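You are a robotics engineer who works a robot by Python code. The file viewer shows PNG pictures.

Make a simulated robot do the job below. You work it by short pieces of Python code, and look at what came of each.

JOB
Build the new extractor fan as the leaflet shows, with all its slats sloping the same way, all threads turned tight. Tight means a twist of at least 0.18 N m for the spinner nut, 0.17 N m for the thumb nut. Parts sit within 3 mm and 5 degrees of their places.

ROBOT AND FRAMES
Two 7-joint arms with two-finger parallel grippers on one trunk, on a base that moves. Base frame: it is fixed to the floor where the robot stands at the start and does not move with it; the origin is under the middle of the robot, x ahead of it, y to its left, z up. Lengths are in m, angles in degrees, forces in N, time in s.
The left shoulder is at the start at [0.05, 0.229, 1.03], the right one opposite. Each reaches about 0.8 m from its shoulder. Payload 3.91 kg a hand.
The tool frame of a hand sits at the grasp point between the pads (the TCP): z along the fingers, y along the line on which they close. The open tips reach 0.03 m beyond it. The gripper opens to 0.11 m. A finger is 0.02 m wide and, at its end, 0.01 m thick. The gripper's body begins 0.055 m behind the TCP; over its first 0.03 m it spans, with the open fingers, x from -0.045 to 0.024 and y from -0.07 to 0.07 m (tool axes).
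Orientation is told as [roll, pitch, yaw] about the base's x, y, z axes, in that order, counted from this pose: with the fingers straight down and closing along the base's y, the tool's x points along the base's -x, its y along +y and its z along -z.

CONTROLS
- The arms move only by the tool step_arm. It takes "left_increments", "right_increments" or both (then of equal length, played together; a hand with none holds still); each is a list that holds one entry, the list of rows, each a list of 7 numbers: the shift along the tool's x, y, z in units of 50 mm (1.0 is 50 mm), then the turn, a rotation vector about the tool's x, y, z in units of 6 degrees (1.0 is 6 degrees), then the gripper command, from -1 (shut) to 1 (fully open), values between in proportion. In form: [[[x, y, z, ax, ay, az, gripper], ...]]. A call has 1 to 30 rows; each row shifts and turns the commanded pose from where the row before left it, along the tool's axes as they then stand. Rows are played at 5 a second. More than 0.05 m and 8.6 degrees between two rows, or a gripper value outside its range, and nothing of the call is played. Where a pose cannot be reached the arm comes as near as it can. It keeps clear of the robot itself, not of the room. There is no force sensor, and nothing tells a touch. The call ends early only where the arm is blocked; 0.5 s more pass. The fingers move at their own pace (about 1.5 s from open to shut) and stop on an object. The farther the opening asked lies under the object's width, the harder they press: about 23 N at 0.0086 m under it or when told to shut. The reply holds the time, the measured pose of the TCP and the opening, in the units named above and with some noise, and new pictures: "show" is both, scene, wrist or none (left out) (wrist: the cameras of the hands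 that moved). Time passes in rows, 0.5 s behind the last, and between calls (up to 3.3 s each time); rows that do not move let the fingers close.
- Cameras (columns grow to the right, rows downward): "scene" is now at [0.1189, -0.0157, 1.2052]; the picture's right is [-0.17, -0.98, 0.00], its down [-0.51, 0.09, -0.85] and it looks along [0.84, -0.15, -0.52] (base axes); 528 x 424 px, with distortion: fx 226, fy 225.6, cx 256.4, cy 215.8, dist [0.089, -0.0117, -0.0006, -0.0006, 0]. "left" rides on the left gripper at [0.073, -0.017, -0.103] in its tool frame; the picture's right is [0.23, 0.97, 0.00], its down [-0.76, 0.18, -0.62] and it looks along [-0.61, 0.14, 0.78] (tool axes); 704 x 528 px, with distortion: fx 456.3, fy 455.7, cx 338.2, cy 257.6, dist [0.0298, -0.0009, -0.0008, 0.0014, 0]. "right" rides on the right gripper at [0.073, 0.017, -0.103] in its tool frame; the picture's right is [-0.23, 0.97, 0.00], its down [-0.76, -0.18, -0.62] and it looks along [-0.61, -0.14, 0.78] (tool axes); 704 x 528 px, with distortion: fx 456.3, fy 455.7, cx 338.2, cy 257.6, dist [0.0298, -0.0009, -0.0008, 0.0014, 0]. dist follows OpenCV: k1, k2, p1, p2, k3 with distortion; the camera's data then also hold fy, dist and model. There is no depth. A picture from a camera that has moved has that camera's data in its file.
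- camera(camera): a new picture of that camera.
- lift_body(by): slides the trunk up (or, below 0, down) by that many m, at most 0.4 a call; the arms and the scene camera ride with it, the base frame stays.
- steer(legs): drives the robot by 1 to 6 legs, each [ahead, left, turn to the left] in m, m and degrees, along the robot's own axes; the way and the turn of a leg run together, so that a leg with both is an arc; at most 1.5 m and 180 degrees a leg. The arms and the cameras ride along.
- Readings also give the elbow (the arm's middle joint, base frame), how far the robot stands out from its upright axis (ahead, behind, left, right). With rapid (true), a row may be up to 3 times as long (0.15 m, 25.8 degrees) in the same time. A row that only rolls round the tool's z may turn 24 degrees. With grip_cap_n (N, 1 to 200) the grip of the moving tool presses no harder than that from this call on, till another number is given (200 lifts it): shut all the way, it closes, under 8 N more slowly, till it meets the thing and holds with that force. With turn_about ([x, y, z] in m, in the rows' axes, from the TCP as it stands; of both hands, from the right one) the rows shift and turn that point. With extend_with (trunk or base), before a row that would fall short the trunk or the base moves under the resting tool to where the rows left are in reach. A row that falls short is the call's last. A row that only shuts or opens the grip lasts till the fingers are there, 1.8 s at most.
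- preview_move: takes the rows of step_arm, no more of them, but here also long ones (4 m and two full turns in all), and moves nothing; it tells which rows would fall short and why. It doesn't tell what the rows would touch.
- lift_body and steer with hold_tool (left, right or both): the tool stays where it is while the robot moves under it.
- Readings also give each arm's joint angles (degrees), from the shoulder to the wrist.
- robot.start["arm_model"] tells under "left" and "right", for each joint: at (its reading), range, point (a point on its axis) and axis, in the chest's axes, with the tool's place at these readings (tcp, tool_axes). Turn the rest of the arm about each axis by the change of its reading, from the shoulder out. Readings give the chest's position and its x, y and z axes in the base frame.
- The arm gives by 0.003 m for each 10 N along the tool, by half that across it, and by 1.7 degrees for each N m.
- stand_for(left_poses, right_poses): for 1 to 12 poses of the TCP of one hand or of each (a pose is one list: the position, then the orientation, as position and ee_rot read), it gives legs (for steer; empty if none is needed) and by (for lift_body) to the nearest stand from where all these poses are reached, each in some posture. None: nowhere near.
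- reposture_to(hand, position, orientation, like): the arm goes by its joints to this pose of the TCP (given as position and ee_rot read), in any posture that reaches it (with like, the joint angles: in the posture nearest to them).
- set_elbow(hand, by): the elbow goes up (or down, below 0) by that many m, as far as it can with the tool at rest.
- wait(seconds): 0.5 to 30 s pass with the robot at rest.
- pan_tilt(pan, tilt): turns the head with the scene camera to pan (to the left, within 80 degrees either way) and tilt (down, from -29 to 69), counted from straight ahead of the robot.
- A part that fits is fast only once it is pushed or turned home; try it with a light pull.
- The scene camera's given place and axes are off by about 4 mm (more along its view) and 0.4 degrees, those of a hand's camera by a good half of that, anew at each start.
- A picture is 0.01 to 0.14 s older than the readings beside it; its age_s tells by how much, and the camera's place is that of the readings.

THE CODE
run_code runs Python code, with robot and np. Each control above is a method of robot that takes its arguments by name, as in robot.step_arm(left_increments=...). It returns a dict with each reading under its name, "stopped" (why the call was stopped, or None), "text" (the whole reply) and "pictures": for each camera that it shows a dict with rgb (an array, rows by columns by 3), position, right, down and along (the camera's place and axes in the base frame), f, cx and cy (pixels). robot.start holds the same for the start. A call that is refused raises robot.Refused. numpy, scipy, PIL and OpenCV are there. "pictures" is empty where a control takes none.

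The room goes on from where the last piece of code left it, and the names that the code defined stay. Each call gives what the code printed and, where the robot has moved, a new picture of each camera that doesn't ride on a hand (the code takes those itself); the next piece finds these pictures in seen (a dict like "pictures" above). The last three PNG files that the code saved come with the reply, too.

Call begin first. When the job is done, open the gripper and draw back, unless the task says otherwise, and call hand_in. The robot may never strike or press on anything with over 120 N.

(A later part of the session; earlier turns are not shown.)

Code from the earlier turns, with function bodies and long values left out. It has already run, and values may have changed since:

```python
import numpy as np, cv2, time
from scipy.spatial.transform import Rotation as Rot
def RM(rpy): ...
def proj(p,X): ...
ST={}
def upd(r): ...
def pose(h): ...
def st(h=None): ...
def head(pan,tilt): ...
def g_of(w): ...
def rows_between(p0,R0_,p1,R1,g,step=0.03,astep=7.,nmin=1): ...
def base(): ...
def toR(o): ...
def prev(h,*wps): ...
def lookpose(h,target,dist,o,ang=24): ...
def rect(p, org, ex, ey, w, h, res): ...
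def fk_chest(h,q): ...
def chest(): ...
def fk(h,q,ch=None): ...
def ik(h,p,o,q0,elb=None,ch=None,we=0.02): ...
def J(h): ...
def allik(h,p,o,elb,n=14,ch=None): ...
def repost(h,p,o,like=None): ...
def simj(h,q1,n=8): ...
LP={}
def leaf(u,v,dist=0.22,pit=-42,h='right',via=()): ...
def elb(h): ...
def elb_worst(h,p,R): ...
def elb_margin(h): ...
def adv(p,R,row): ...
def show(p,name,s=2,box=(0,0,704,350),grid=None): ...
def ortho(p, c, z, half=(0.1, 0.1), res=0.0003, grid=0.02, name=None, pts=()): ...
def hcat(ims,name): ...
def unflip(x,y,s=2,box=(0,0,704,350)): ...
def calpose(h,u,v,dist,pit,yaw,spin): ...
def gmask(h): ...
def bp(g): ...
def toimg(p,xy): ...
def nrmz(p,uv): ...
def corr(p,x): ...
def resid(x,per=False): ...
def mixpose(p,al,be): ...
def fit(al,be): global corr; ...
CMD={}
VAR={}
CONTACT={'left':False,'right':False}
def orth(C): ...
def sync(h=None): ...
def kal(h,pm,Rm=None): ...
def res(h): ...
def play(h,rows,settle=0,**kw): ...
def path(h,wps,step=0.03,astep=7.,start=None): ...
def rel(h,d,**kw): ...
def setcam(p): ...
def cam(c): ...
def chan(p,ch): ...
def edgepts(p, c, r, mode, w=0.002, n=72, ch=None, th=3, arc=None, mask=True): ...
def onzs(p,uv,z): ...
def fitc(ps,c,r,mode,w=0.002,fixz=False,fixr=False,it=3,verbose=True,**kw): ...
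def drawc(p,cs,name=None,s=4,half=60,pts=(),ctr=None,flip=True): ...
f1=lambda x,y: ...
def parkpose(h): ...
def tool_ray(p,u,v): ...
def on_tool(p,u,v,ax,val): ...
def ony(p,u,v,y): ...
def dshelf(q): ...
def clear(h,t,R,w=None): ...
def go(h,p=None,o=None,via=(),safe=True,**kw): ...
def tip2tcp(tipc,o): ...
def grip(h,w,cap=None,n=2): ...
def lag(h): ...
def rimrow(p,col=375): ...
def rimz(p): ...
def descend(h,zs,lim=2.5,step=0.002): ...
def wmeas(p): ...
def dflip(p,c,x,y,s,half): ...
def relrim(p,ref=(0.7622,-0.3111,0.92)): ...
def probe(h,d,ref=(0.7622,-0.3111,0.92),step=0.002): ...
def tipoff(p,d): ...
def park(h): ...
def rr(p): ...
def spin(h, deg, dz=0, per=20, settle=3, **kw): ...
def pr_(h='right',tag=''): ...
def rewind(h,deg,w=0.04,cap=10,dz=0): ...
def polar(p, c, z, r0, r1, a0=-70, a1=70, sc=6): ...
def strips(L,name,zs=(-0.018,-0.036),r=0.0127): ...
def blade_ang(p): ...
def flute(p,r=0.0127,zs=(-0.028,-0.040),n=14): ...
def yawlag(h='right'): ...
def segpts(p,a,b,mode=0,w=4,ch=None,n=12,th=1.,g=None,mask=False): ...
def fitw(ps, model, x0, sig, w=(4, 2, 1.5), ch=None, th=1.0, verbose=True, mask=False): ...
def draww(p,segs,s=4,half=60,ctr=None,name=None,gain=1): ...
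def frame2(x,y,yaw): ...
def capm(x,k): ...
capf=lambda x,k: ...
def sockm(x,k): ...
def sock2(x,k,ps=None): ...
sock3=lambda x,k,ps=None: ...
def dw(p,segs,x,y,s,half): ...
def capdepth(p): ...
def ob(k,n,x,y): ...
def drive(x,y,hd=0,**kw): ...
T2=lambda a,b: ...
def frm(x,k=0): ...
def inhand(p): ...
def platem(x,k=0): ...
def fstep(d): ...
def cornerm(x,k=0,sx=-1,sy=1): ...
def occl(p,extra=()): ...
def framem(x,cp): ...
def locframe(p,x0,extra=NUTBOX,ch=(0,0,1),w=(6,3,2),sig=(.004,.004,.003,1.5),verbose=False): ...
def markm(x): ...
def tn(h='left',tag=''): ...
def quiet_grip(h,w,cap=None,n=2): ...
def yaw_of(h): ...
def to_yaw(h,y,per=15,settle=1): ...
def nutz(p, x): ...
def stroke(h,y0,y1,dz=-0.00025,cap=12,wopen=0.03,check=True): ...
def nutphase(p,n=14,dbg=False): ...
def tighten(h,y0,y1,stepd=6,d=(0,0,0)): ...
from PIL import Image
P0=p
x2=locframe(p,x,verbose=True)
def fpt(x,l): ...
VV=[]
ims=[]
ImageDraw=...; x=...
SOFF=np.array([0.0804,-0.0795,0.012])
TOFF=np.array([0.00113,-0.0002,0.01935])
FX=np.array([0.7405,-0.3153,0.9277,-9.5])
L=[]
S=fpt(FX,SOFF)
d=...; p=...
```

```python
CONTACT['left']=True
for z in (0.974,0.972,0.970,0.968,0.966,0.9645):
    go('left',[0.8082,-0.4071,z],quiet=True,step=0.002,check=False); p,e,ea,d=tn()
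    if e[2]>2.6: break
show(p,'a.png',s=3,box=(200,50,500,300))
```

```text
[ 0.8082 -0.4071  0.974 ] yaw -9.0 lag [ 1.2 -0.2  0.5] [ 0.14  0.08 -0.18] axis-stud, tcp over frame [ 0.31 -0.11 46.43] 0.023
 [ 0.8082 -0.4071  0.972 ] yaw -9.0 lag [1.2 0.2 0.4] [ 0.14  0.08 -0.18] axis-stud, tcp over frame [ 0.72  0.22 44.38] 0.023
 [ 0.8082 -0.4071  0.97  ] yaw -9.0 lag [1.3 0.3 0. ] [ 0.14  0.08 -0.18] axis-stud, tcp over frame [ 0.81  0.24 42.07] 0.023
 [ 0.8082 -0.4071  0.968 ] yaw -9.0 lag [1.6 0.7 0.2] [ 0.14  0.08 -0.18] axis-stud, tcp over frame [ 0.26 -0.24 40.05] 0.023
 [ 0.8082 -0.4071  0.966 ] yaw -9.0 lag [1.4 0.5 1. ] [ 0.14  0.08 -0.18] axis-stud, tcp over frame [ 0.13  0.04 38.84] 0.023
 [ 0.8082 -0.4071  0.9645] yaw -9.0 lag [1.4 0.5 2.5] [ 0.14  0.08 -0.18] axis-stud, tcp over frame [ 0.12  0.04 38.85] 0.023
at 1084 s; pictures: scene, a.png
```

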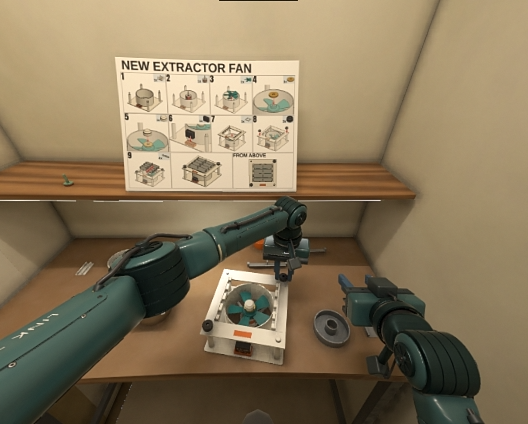

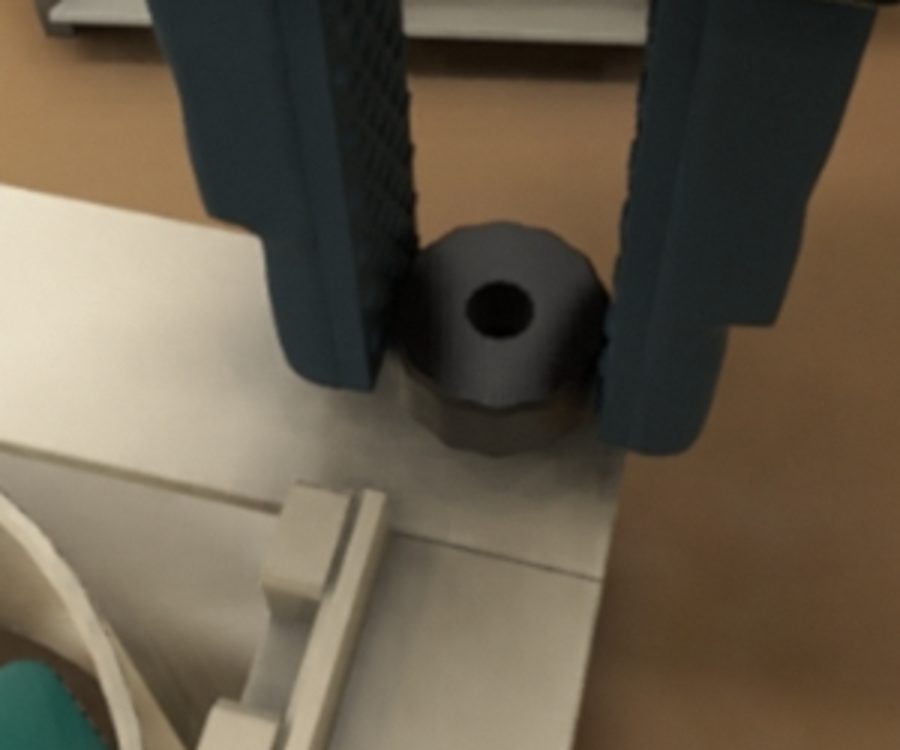

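```python
AX=CMD['left'][0]+CMD['left'][1]@np.r_[TOFF[:2],0]; print(AX)
def ax_pose(yw,z): 
    R=RM([0,0,yw]); t=AX-R@np.r_[TOFF[:2],0]; t[2]=z; return t,[0,0,yw]
via=[ax_pose(y,0.9652) for y in np.arange(-15,-90,-7.5)]
go('left',*ax_pose(-90,0.9652),via=via,quiet=True,check=False); p,e,ea,d=tn()
print(nutz(p,locframe(p,FX)))
show(p,'a.png',s=3,box=(200,50,500,300))
```

```text
[ 0.8071 -0.4071  0.9645]
 [ 0.8073 -0.4083  0.9652] yaw -90.0 lag [-0.4 -0.3  1.4] [-0.1  0.1  0.1] axis-stud, tcp over frame [ 0.24  0.34 38.62] 0.023
18.646024316438915
at 1089 s; pictures: scene, a.png
```

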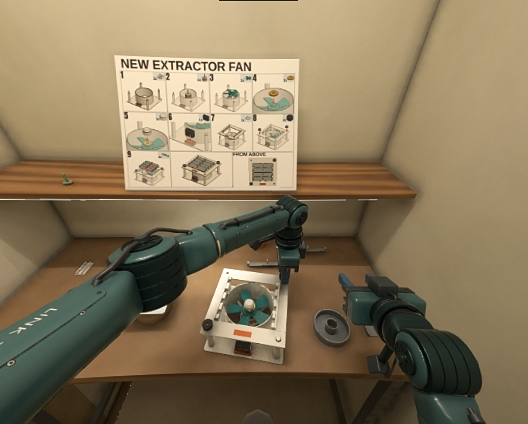

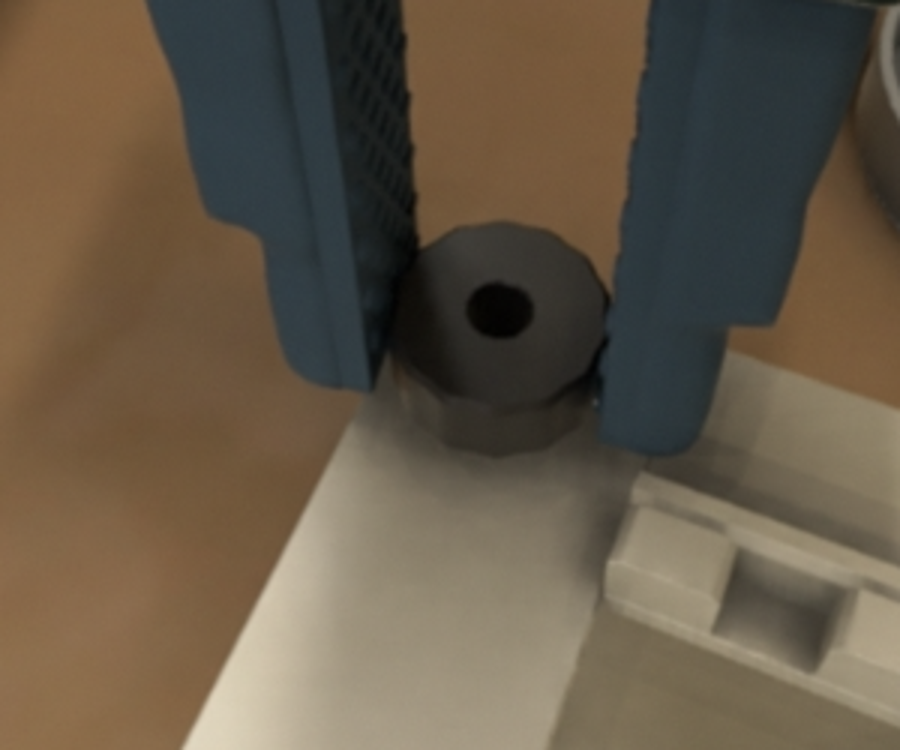

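```python
go('left',*ax_pose(-86,0.9655),quiet=True,check=False)
quiet_grip('left',0.03); go('left',[0.8072,-0.4072,0.9655],[0,0,-86],quiet=True,check=False); TOFF=np.array([0,0,0.0195])
for k in range(6): stroke('left',2,-86,dz=-0.00025)
print(CMD['left'][0])
show(L[-1],'a.png',s=3,box=(200,50,500,300))
```

```text
nut top 19.57 tcp-stud [-0.6  0.6 36.8] end lag [ 0.7  1.3 -0.4] twist -0.1 open 0.0232 0.0232
nut top 19.0 tcp-stud [-0.5 -0.  37. ] end lag [0.7 0.7 0.1] twist -0.1 open 0.0234 0.0234
nut top 18.92 tcp-stud [-0.4  0.2 37.1] end lag [-0.3  0.   0.1] twist -0.2 open 0.0235 0.0235
nut top 18.18 tcp-stud [-0.8 -0.6 36.8] end lag [-0.5 -0.3  0.1] twist -0.2 open 0.0231 0.0231
nut top 18.44 tcp-stud [-0.7 -0.4 36.3] end lag [-0.   0.1  0.3] twist -0.1 open 0.0229 0.0229
nut top 18.01 tcp-stud [-0.9 -0.5 36.1] end lag [ 0.2  0.6 -0.6] twist -0.1 open 0.0228 0.0228
[ 0.8072 -0.4072  0.964 ]
at 1129 s; pictures: scene, a.png
```

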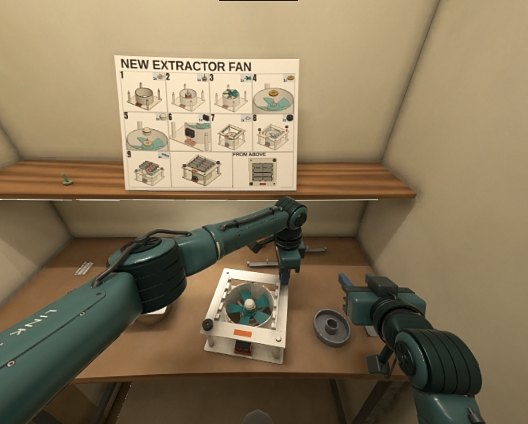

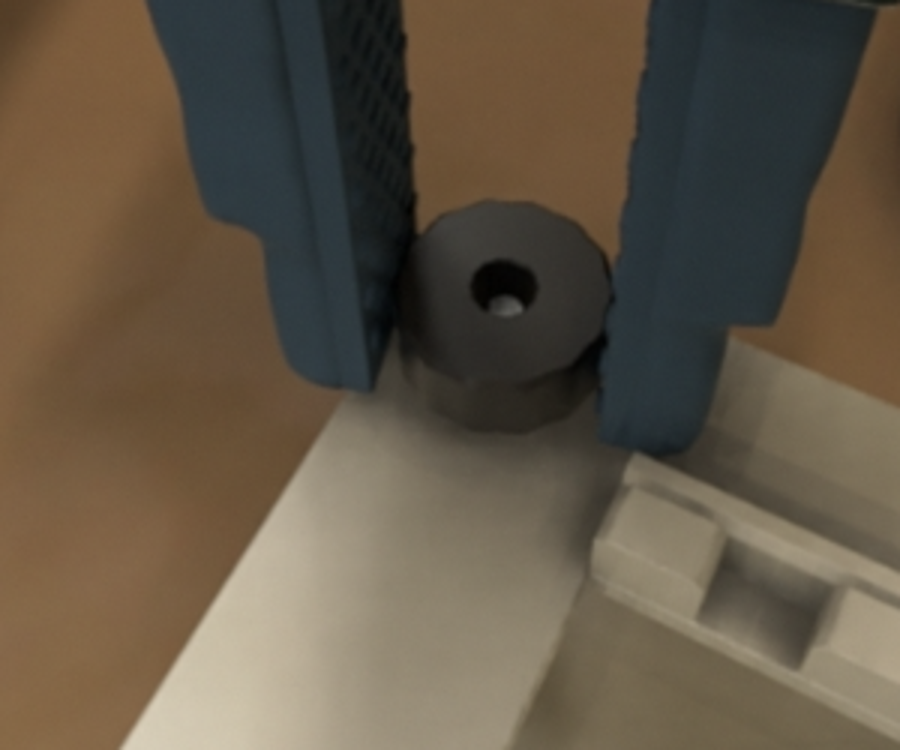

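```python
quiet_grip('left',0.03); rel('left',[0.0004,0.0001,0],quiet=True,check=False)
for k in range(8):
    nz,tw=stroke('left',2,-86,dz=-0.0002)
    if abs(tw)>0.45: break
print(CMD['left'][0])
show(L[-1],'a.png',s=3,box=(200,50,500,300))
```

```text
nut top 18.34 tcp-stud [-0.3  0.2 35.1] end lag [ 1.  -0.7 -0.5] twist -0.3 open 0.0226 0.0226
nut top 18.17 tcp-stud [-0.9  0.4 35.2] end lag [0.3 0.3 0.1] twist 0.1 open 0.0229 0.0229
nut top 17.54 tcp-stud [-1.3 -0.2 35.3] end lag [ 0.6  0.5 -0.4] twist -0.1 open 0.0229 0.0229
nut top 17.17 tcp-stud [-1.3 -0.1 35.2] end lag [-0.2  0.9 -0.2] twist -0.1 open 0.0229 0.0229
nut top 17.16 tcp-stud [-0.8  0.  35. ] end lag [ 0.1 -0.2  0.5] twist -0.1 open 0.0227 0.0227
nut top 16.49 tcp-stud [-0.9 -0.4 34.9] end lag [ 0.6  0.6 -0.6] twist -0.1 open 0.0232 0.0232
nut top 16.29 tcp-stud [-0.7  0.2 34.4] end lag [-0.6  0.2  0.6] twist 0.2 open 0.0232 0.0232
nut top 15.96 tcp-stud [-0.7 -0.  34.3] end lag [0.3 0.5 0.4] twist -0.0 open 0.0231 0.0231
[ 0.8076 -0.4071  0.9624]
at 1181 s; pictures: scene, a.png
```

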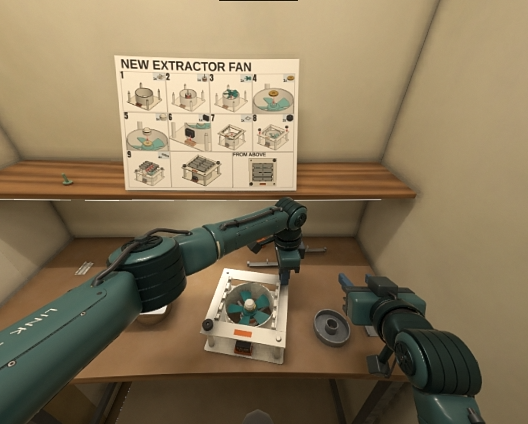

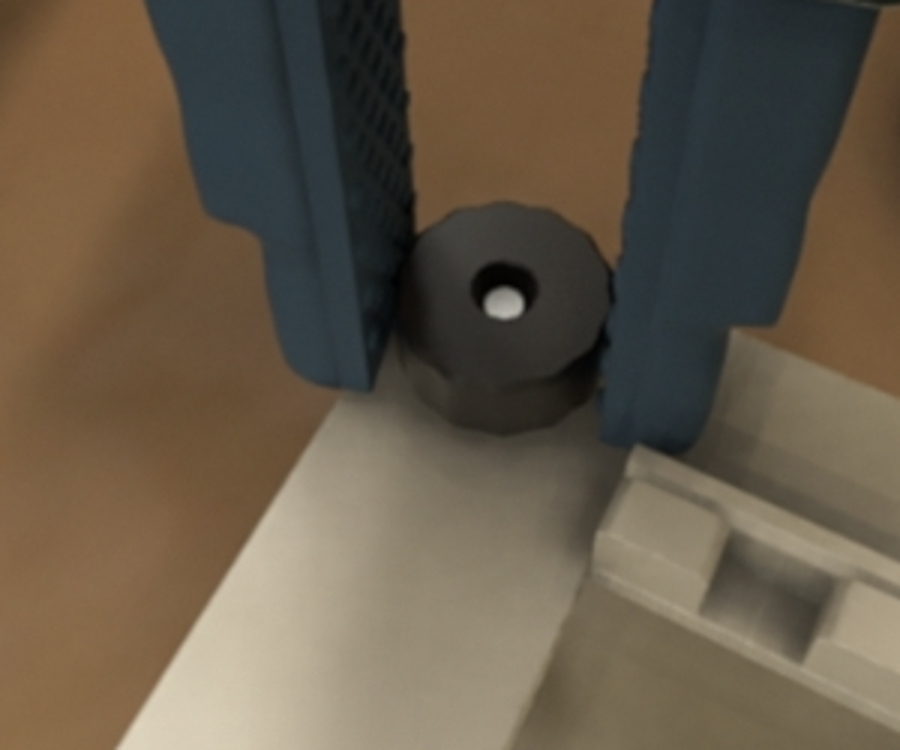

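```python
quiet_grip('left',0.03); CONTACT['left']=False
FRp=fpt(FX,[-0.08,-0.08,0]); FRp[2]=0.885; OR=[0,-52,35]; zt=RM(OR)[:,2]; PGR=FRp-0.016*zt; print(FRp,PGR)
go('right',[0.625,-0.48,1.0],[0,-52,20])
go('right',[0.60,-0.43,0.96],OR)
go('right',PGR-0.045*zt,OR); p=cam('right'); st()
im=Image.fromarray(p['rgb']); d=ImageDraw.Draw(im)
for z in (0.86,0.885,0.92):
    a,b=proj(p,np.r_[FRp[:2],z]).ravel()[:2]; d.ellipse((a-2,b-2,a+2,b+2),fill='red')
Image.fromarray(np.array(im)[::-1,::-1]).resize((1056,792)).save('a.png')
```

```text
[ 0.6484 -0.381   0.885 ] [ 0.6381 -0.3882  0.8949]
right [ 0.6248 -0.4795  1.0005] [ -0.2 -51.9  20.2] res [-0.2  0.5  0.5] [-0.1  0.   0. ] open 0.0453 J [-21   5 -11 144   7 -70  -7] elb [ 0.23 -0.58  0.98]
right [ 0.5996 -0.4301  0.9598] [ -0.  -52.   35.1] res [-0.6 -0.1 -0.4] [ 0.  -0.1  0.1] open 0.0453 J [-24  12 -17 138  15 -61 -14] elb [ 0.21 -0.62  0.98]
right [ 0.6095 -0.4088  0.9224] [ -0.1 -52.   35.1] res [ 1.1 -0.4 -0.5] [-0.1 -0.1  0.1] open 0.0453 J [-24   8 -20 130  13 -54 -16] elb [ 0.21 -0.6   0.98]
left [ 0.8071 -0.4067  0.9628] [  0.   0. -86.] open 0.0303 J [74.0, -11.1, -84.0, 40.0, 72.9, -83.8, -34.7] elb [ 0.608 -0.187  1.192]
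right [ 0.6105 -0.4092  0.9219] [ -0.2 -52.   35.3] open 0.0453 J [-23.5, 8.4, -19.9, 129.6, 12.7, -54.3, -16.5] elb [ 0.213 -0.603  0.982]
base [ 0.2635 -0.3375] 0.2 chest z 1.2705 out [0.598, 0.295, 0.295, 0.326]
at 1187 s; pictures: scene, a.png
```

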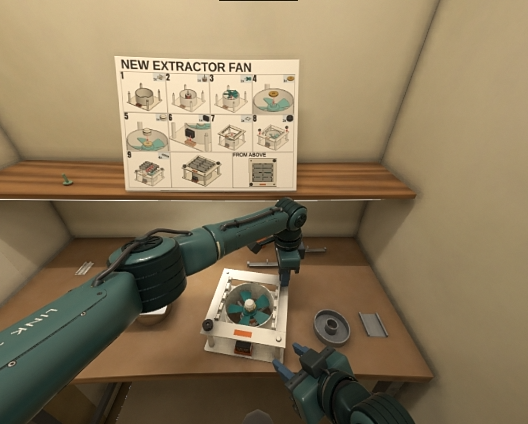

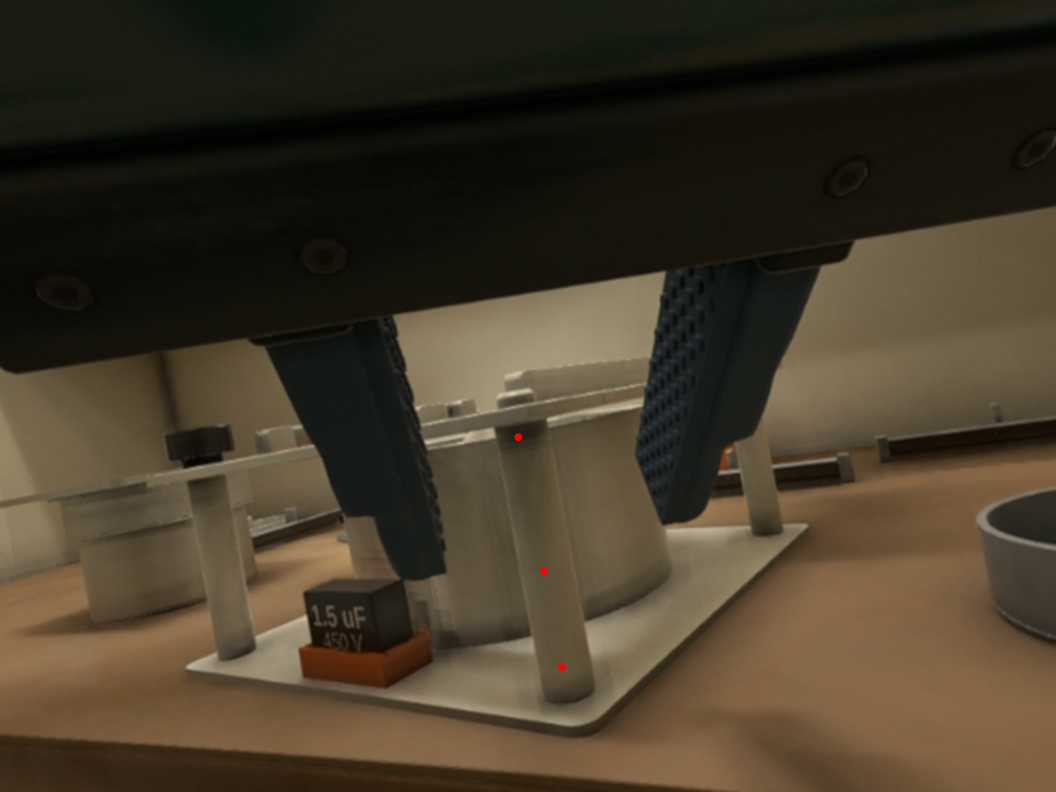

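```python
PG2=PGR-0.001*RM(OR)[:,1]
go('right',PG2,OR,step=0.012); CONTACT['right']=True; grip('right',0.0,cap=18,n=4); p,e,ea=lag('right'); print(e,ea,ST['right_opening'])
CONTACT['left']=True
rel('left',[0.0003,0,0],quiet=True,check=False)
for k in range(5):
    nz,tw=stroke('left',2,-86,dz=-0.0001)
    if abs(tw)>0.45 or abs(ST['left_opening']-0.023)>0.0008: break
print(CMD['left'][0], locframe(L[-1],FX))
show(L[-1],'a.png',s=3,box=(200,50,500,300))
```

```text
right [ 0.6386 -0.3892  0.8948] [  0.  -52.   35.1] res [-0.  -0.6 -0.1] [ 0.  -0.1  0.2] open 0.0453 J [-18   6 -22 120  11 -51 -15] elb [ 0.24 -0.59  0.97]
right opening 0.0136 res [ 0.1 -0.9 -0. ]
[-0.4103  0.2664  0.4559] [-0.006  -0.0983  0.052 ] 0.0136
nut top 15.81 tcp-stud [-0.1  0.2 34.5] end lag [-0.6  0.   0.7] twist -0.1 open 0.0234 0.0234
nut top 15.49 tcp-stud [-0.3 -0.1 34.7] end lag [-0.2 -0.1  0.4] twist 0.4 open 0.0233 0.0227
nut top 15.6 tcp-stud [-0.4  0.2 33.9] end lag [-0.3  0.9  0.3] twist -0.2 open 0.0227 0.0233
nut top 15.77 tcp-stud [ 0.1  0.4 33.9] end lag [-0.4  0.7 -0.1] twist 0.0 open 0.023 0.0237
nut top 16.08 tcp-stud [ 0.6  1.  33.3] end lag [-0.2  0.4  0.6] twist -0.1 open 0.0231 0.0235
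[ 0.8079 -0.4071  0.9619] [  0.7427  -0.3155   0.928  -10.3828]
at 1224 s; pictures: scene, a.png
```

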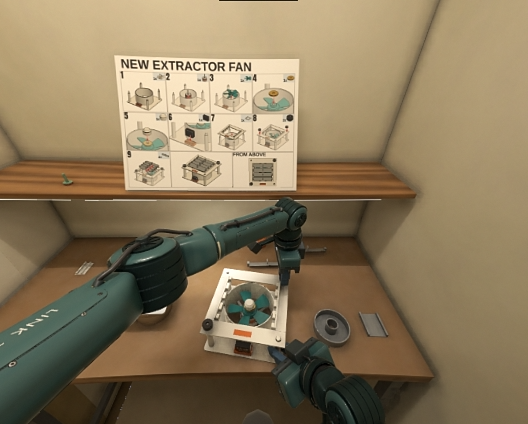

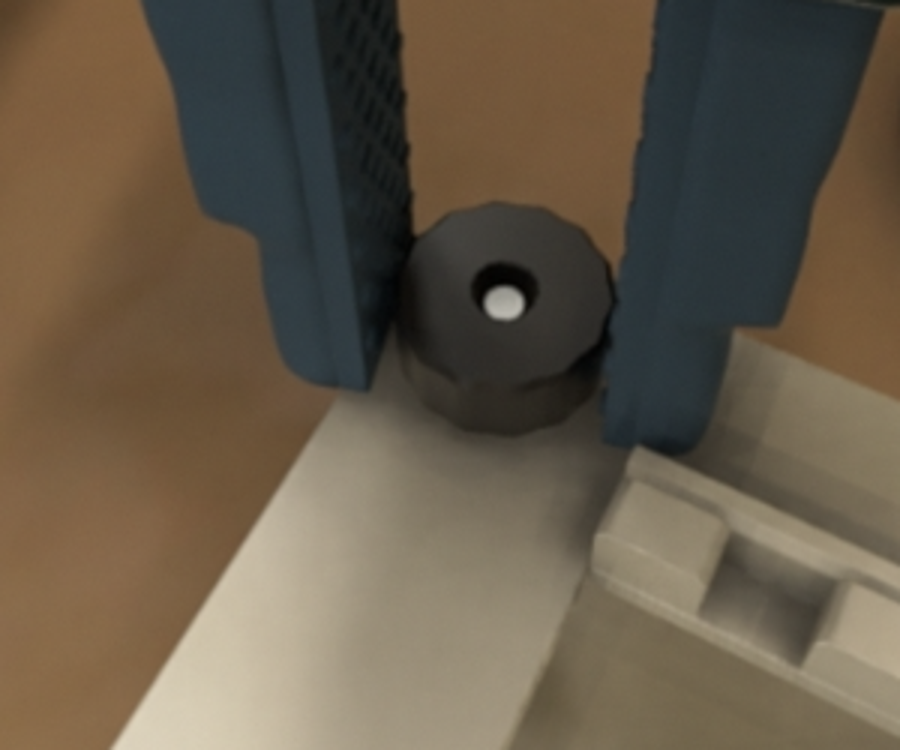

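```python
L=[]
tighten('left',2,-86,8,d=(0,0,-0.0003))
print(locframe(L[-1],FX))
show(L[-1],'a.png',s=3,box=(200,50,500,300))
```

```text
gripped 0.0 -0.06 (6.2, 0.15) 0.023
   -6 twist 0.2 0.26 flute (-12.1, 0.16) 0.0229
   -14 twist 0.4 0.39 flute (-8.5, 0.18) 0.0226
   -22 twist 0.4 0.5 flute (-7.0, 0.16) 0.0226
   -30 twist 0.5 0.44 flute (-6.9, 0.17) 0.0226
   -38 twist 0.5 0.44 flute (-6.1, 0.16) 0.0226
   -46 twist 0.4 0.42 flute (-5.6, 0.16) 0.0226
   -54 twist 0.4 0.38 flute (-5.6, 0.15) 0.0226
   -62 twist 0.5 0.65 flute (-5.1, 0.19) 0.0226
   -70 twist 0.3 0.25 flute (-3.6, 0.2) 0.0226
   -78 twist 0.6 0.47 flute (-3.5, 0.15) 0.0225
   -86 twist 0.4 0.35 flute (-2.4, 0.12) 0.0226
[ 0.7418 -0.3149  0.9277 -9.7826]
at 1237 s; pictures: scene, a.png
```

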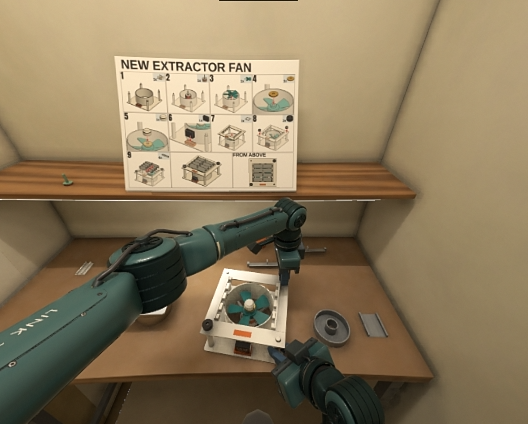

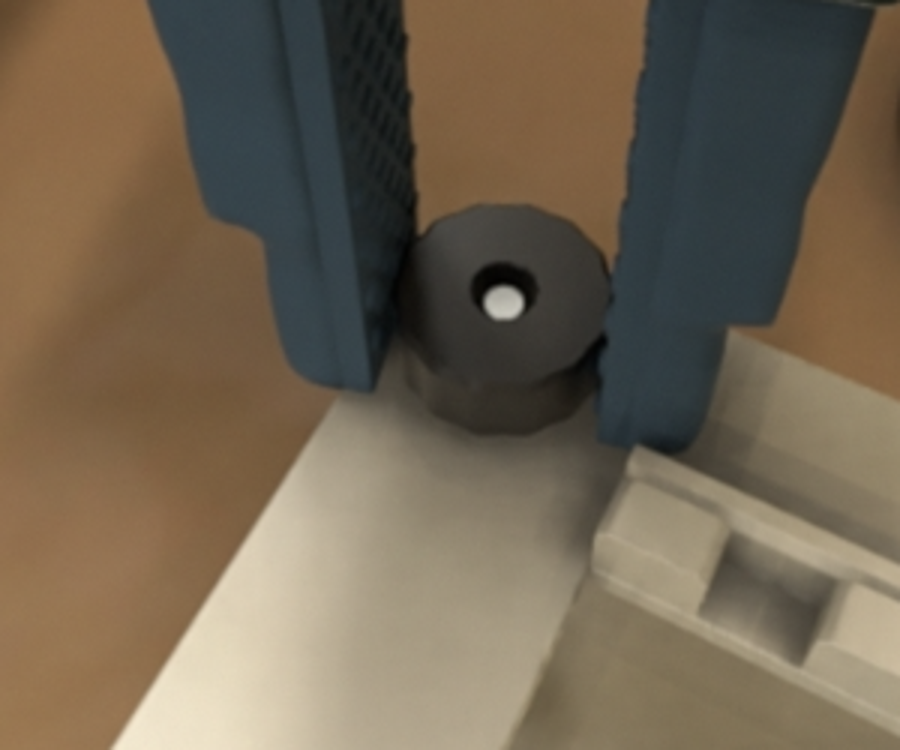

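```python
L0=L; L=[]
tighten('left',2,-86,8)
print(locframe(L[-1],FX))
def strip(Ls,box=(300,110,420,220),s=2):
    ims=[np.array(Image.fromarray(p['rgb'][::-1,::-1]).crop((704-box[2],528-box[3],704-box[0],528-box[1])).resize(((box[2]-box[0])*s,(box[3]-box[1])*s),Image.BICUBIC)) for p in Ls]
    return ims
u,v=proj(L[-1],L[-1]['est'][0]+L[-1]['est'][1]@TOFF).ravel()[:2]; bx=(int(u)-50,int(v)-55,int(u)+50,int(v)+45)
ims=strip(L0+L,bx,2); 
Image.fromarray(np.clip(np.vstack([np.hstack(ims[i:i+6]) for i in range(0,24,6)])*1.6,0,255).astype('uint8')).save('a.png')
```

```text
gripped -0.0 -0.06 (-12.1, 0.14) 0.0229
   -6 twist 0.4 0.3 flute (-5.8, 0.16) 0.0228
   -14 twist 0.2 0.11 flute (2.4, 0.14) 0.0225
   -22 twist 0.3 0.31 flute (10.5, 0.18) 0.0224
   -30 twist -0.0 0.0 flute (-8.6, 0.15) 0.0231
   -38 twist 0.4 0.38 flute (-1.8, 0.16) 0.0232
   -46 twist -0.1 -0.1 flute (7.4, 0.14) 0.0229
   -54 twist 0.4 0.39 flute (9.6, 0.11) 0.0224
   -62 twist -0.0 -0.04 flute (-3.9, 0.19) 0.0229
   -70 twist 0.1 0.03 flute (0.2, 0.08) 0.0231
   -78 twist -0.1 -0.07 flute (9.5, 0.13) 0.0229
   -86 twist 0.2 0.15 flute (-10.5, 0.14) 0.0225
[ 0.7411 -0.315   0.9277 -9.7817]
at 1250 s; pictures: scene, a.png
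```

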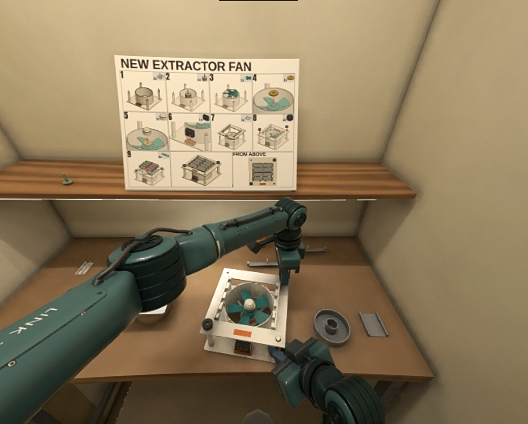

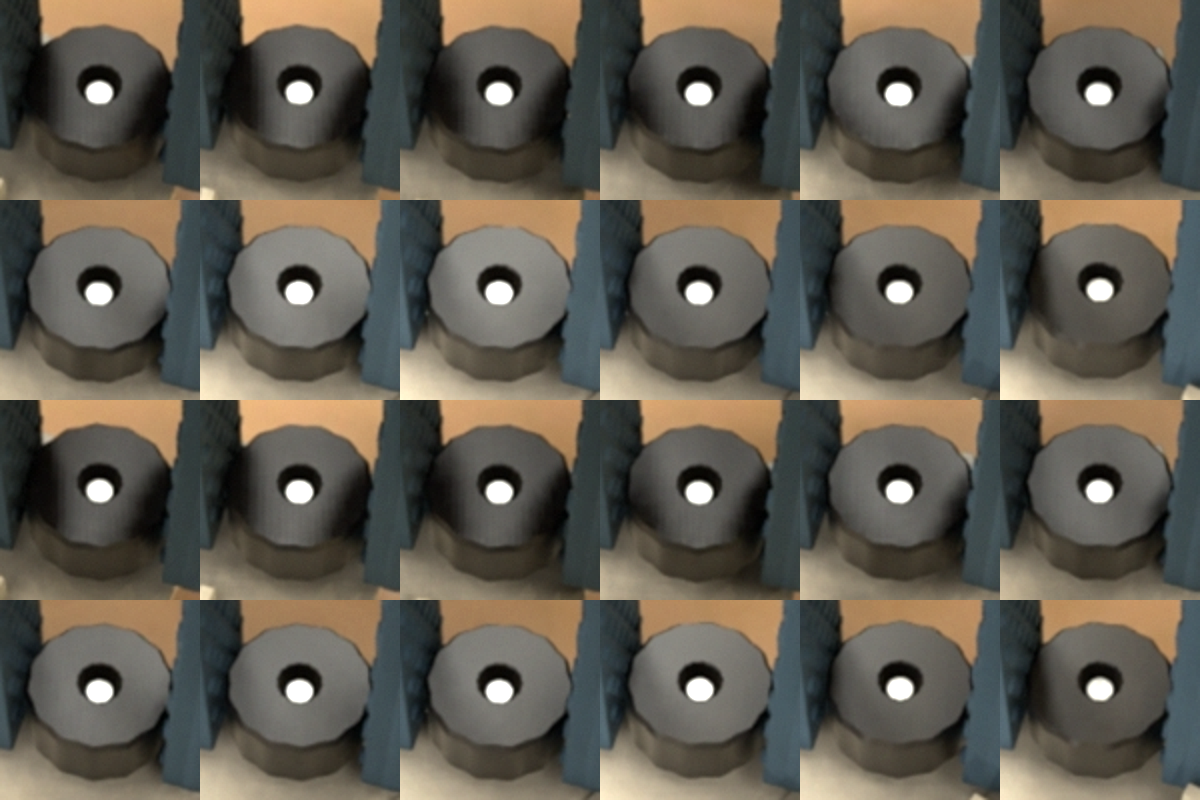

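```python
quiet_grip('left',0.032); CONTACT['left']=False; VAR['left'][0]+=0.3
to_yaw('left',-10,per=20)
rel('left',[0,0,0.03],quiet=True)
grip('right',0.045,cap=200); CONTACT['right']=False; VAR['right'][0]+=0.3
go('right',PG2-0.045*zt,OR,quiet=True); p=cam('right'); show(p,'b.png',s=2)
go('right',[0.625,-0.48,0.99],[0,-52,15],via=[([0.605,-0.44,0.945],OR)])
go('left',[0.735,-0.31,1.02],[0,0,-9.5]); p=cam('left'); FX=locframe(p,FX,verbose=True); show(p,'a.png',s=1.5,box=(0,0,704,528))
```

```text
right opening 0.0443 res [ 0.1 -0.7 -0.1]
right [ 0.6257 -0.4805  0.99  ] [  0. -52.  15.] res [ 0.7 -0.6  0.1] [ 0.1  0.  -0. ] open 0.0443 J [-23   3 -13 142   0 -67  -3] elb [ 0.22 -0.57  0.98]
left [ 0.7353 -0.3096  1.02  ] [-0.1  0.  -9.6] res [ 0.4  0.8 -0. ] [-0.2  0.1 -0.2] open 0.0327 J [ 71  16 -76  87  72 -97  58] elb [ 0.61 -0.04  1.18]
fit [ 0.7407 -0.3157  0.9279 -9.5987] n 76 mad px 0.09
at 1261 s; pictures: scene, b.png, a.png
```

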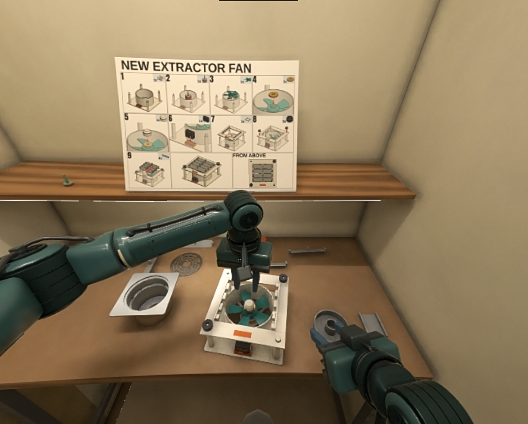

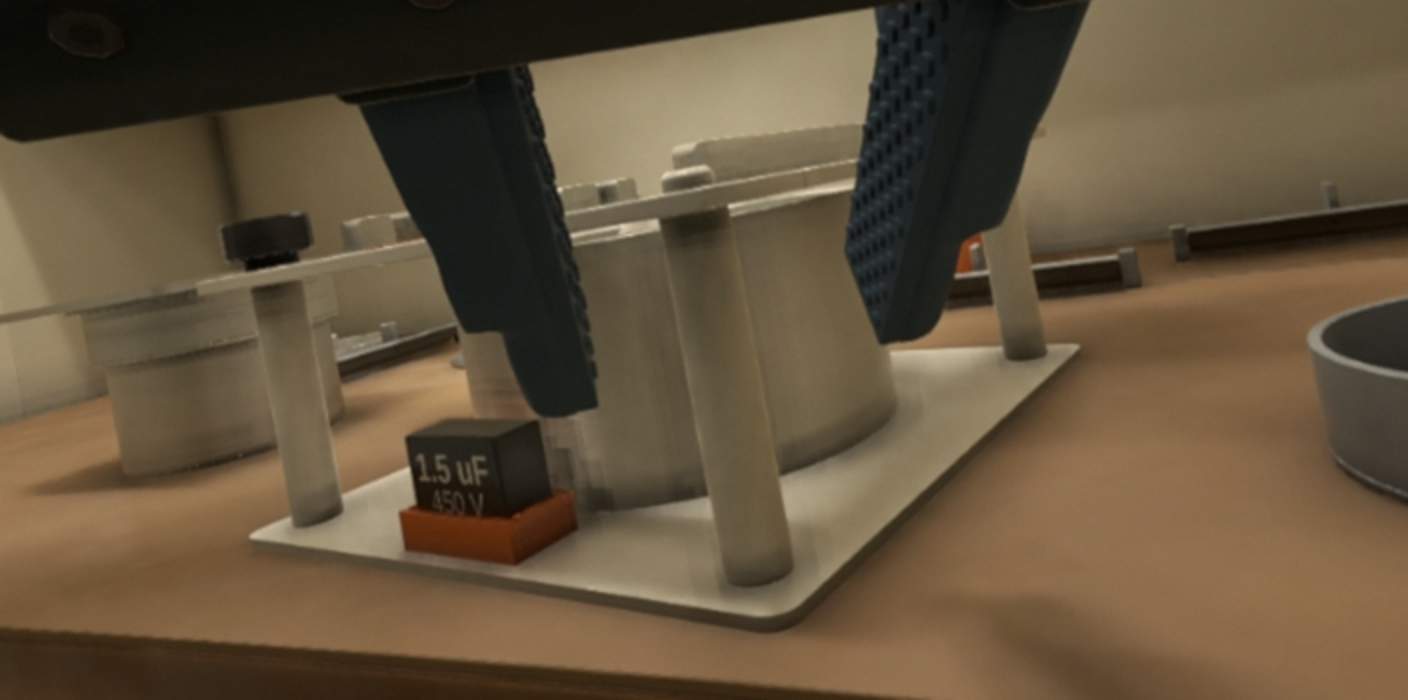

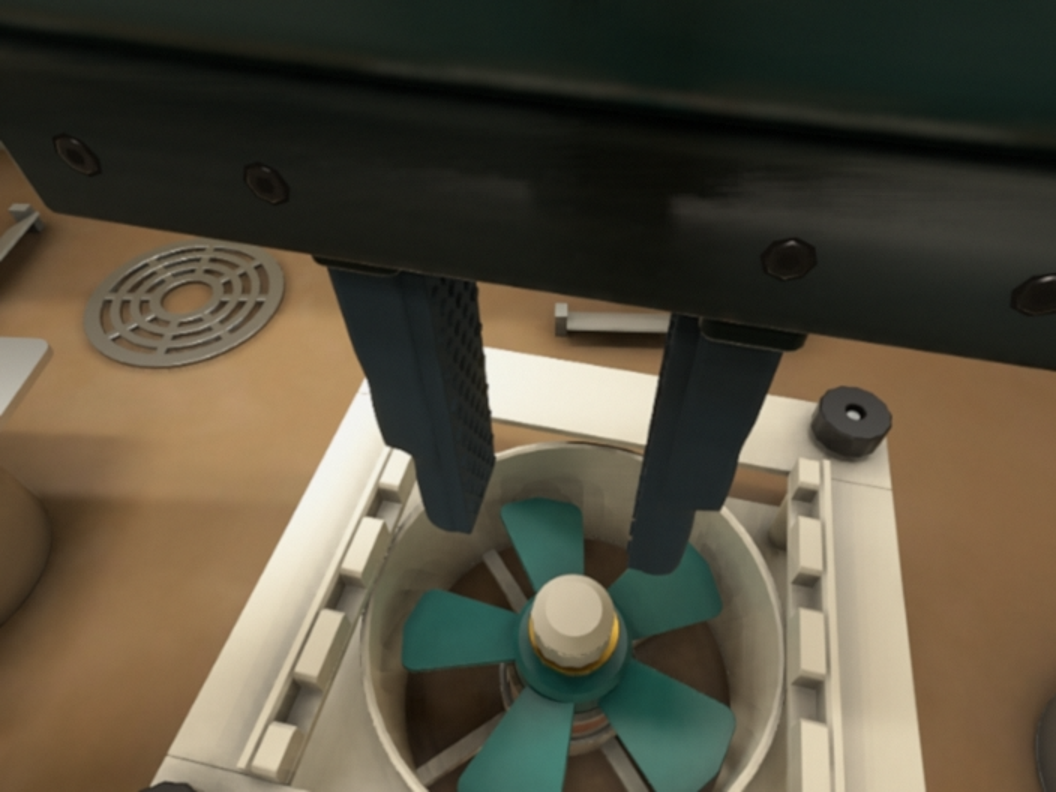

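```python
def crop(p,x0,y0,x1,y1,s,name=None,gain=1):
    # coords in the flipped full picture (704x528)
    im=Image.fromarray(np.clip(p['rgb'][::-1,::-1]*float(gain),0,255).astype('uint8')).crop((x0,y0,x1,y1)).resize((int((x1-x0)*s),int((y1-y0)*s)),Image.LANCZOS)
    if name: im.save(name)
    return im
crop(LP['e'],220,300,450,440,6.5,'a.png',1.2); crop(LP['d'],255,325,445,450,7,'b.png',1.2); show(LP['f'],'c.png',s=2)
print(LP.keys())
```

```text
dict_keys(['a', 'c', 'd', 'e', 'f', 'g', 'h'])
at 1261 s; pictures: a.png, b.png, c.png
```

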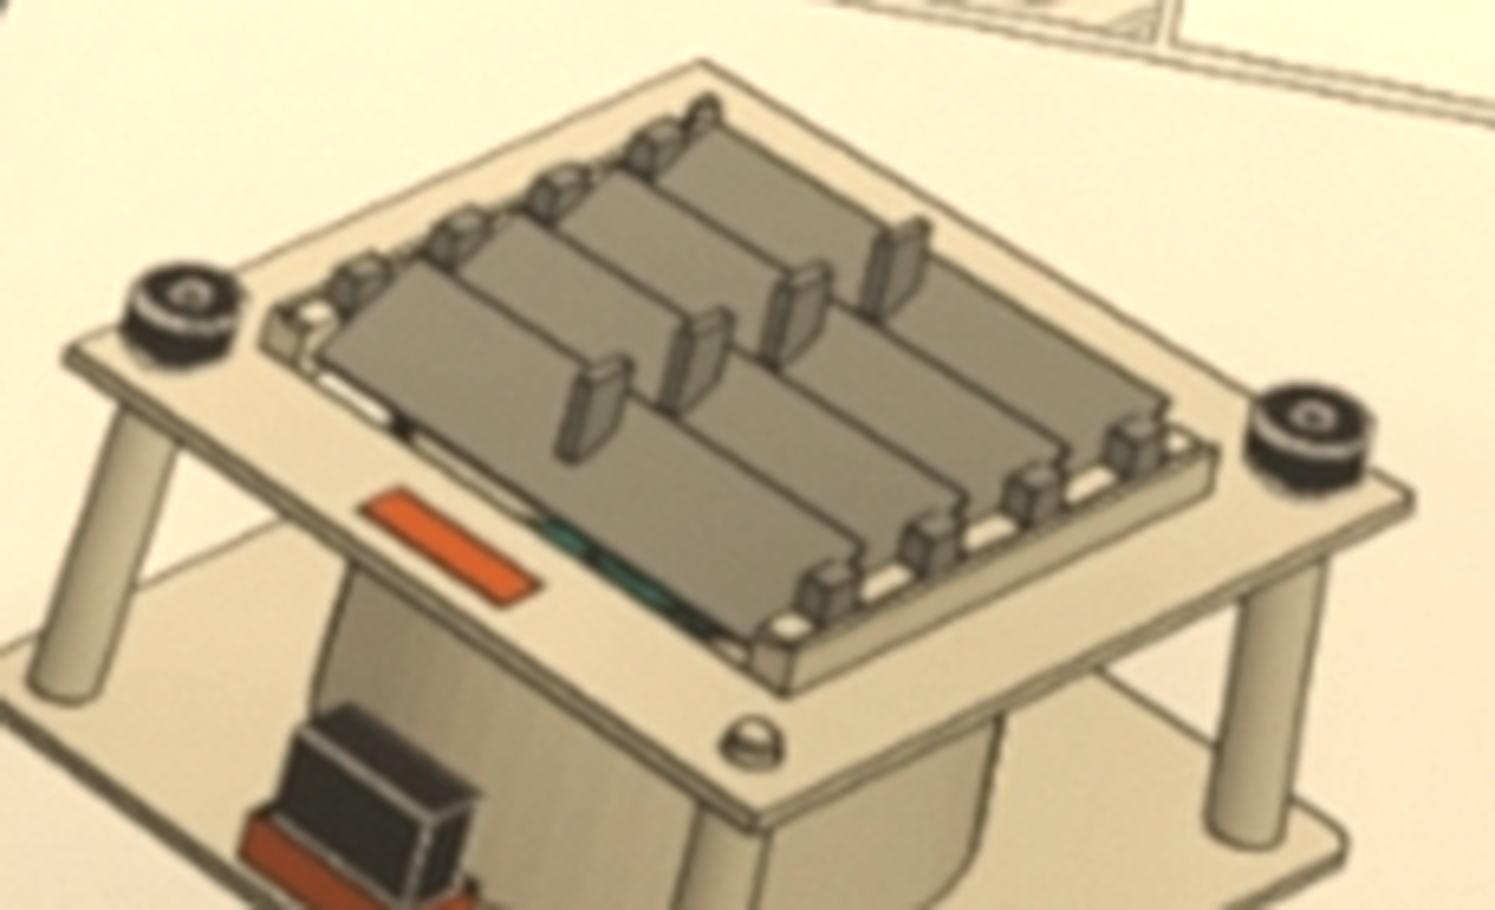

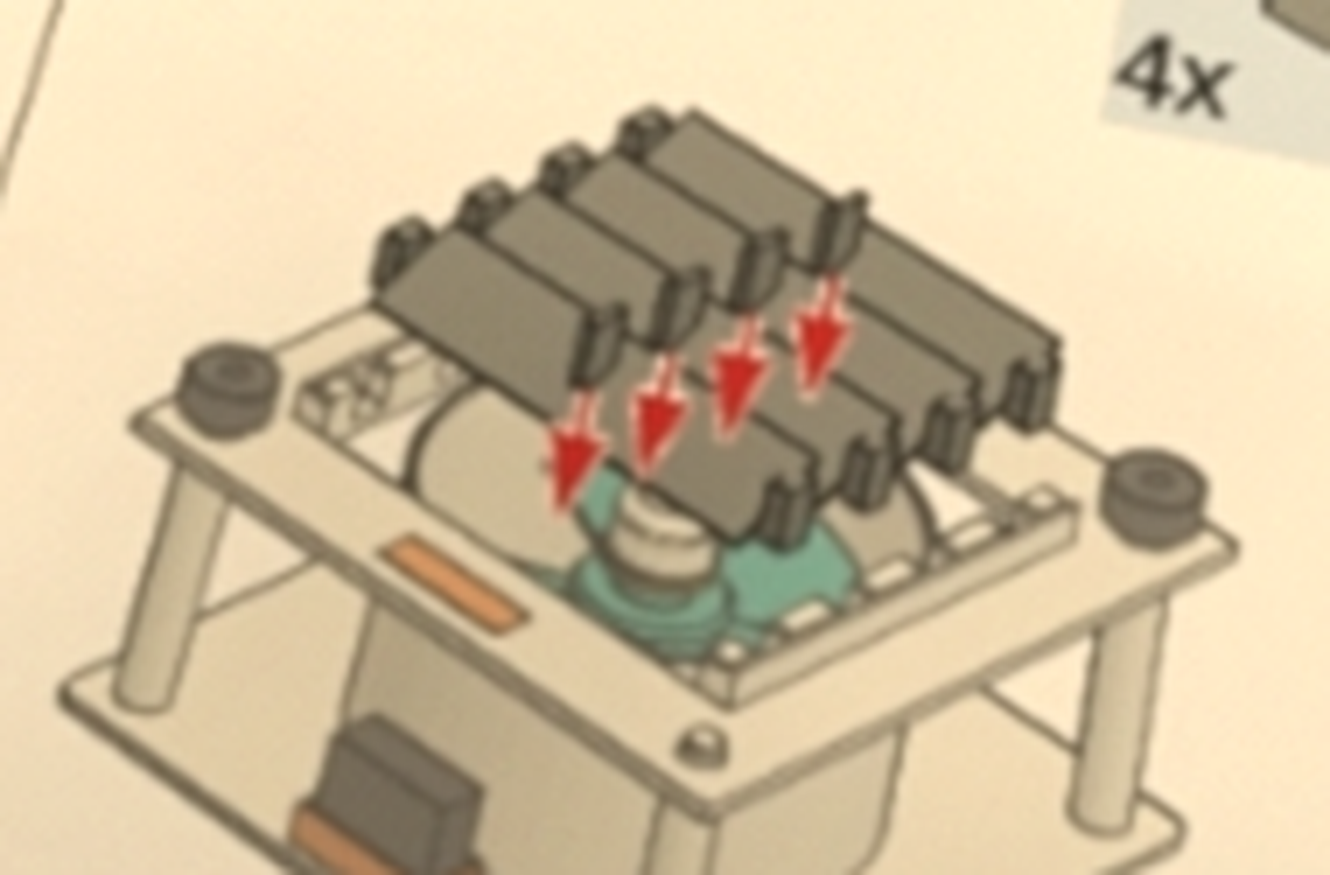

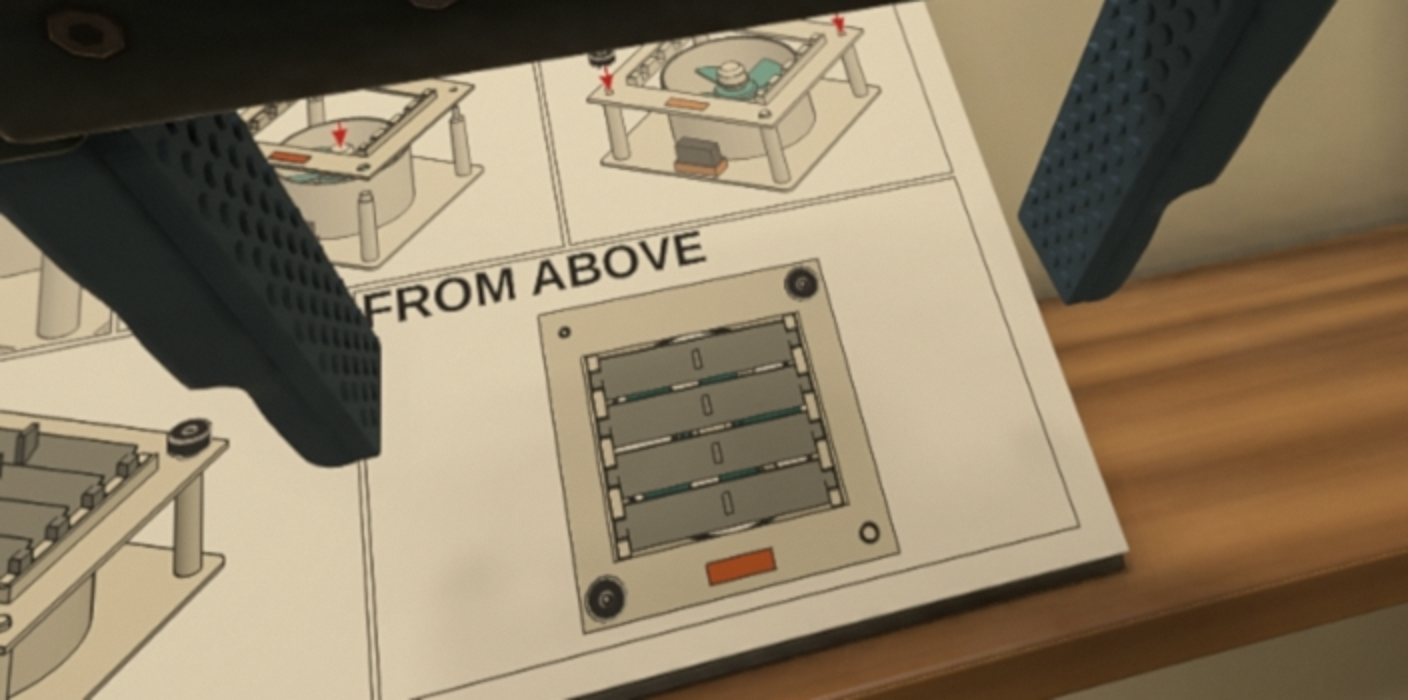

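```python
for h in ('left','right'):
    m=robot.start['arm_model'][h]; 
    print(h,[j['range'] for j in (m['joints'] if 'joints' in m else [])] or m)
go('left',[0.66,-0.12,1.06],[0,-20,0]); park('left')
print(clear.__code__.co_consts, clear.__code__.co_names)
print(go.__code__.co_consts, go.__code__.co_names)
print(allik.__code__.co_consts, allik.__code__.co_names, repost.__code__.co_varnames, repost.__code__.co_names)
```

```text
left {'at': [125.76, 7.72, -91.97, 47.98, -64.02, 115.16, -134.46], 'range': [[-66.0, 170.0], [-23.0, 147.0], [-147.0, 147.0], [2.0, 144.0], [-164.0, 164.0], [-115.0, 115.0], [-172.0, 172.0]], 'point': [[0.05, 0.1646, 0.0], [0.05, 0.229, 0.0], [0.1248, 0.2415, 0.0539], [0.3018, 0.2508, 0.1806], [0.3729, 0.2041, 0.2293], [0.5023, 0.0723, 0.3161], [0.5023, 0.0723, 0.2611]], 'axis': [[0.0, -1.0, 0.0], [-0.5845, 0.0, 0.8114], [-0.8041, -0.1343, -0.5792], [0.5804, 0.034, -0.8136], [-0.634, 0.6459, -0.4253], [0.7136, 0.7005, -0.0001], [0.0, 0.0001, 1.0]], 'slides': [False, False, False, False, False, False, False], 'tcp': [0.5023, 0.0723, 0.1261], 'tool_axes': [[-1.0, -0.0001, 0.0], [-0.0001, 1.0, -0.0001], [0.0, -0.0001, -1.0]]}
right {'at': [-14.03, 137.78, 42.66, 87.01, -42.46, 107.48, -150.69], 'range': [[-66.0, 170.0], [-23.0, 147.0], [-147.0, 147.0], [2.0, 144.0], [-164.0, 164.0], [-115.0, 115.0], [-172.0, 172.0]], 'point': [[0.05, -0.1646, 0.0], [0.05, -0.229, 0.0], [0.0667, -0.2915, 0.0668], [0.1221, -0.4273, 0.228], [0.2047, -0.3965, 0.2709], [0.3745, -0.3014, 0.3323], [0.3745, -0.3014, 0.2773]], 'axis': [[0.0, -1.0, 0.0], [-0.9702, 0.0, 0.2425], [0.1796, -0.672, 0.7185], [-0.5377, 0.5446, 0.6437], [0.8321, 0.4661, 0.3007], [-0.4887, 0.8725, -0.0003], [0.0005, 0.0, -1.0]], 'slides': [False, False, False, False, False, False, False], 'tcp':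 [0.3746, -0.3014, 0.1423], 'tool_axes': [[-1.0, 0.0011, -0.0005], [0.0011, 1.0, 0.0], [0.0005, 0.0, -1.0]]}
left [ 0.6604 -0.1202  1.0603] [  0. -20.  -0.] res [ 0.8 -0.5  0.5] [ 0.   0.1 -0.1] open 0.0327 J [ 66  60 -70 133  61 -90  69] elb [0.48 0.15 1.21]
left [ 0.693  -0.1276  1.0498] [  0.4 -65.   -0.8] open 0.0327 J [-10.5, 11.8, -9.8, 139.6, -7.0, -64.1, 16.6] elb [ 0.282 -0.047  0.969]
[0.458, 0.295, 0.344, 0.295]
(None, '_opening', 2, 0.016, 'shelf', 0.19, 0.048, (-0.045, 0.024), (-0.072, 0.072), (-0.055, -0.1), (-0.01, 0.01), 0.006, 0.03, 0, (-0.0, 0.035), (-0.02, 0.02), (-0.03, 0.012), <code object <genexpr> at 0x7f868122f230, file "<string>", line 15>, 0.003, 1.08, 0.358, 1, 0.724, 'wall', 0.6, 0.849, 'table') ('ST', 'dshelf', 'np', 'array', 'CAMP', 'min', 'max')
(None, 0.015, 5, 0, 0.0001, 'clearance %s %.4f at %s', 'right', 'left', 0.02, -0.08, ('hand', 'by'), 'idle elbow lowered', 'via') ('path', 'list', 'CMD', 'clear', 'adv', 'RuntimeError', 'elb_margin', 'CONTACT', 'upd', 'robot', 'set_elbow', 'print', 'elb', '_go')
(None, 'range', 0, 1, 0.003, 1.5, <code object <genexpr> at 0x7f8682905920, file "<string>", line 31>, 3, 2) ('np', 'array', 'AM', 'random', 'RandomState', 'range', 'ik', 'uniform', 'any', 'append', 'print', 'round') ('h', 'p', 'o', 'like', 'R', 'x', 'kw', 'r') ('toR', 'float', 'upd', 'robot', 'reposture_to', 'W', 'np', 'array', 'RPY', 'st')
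at 1268 s; pictures: scene
```

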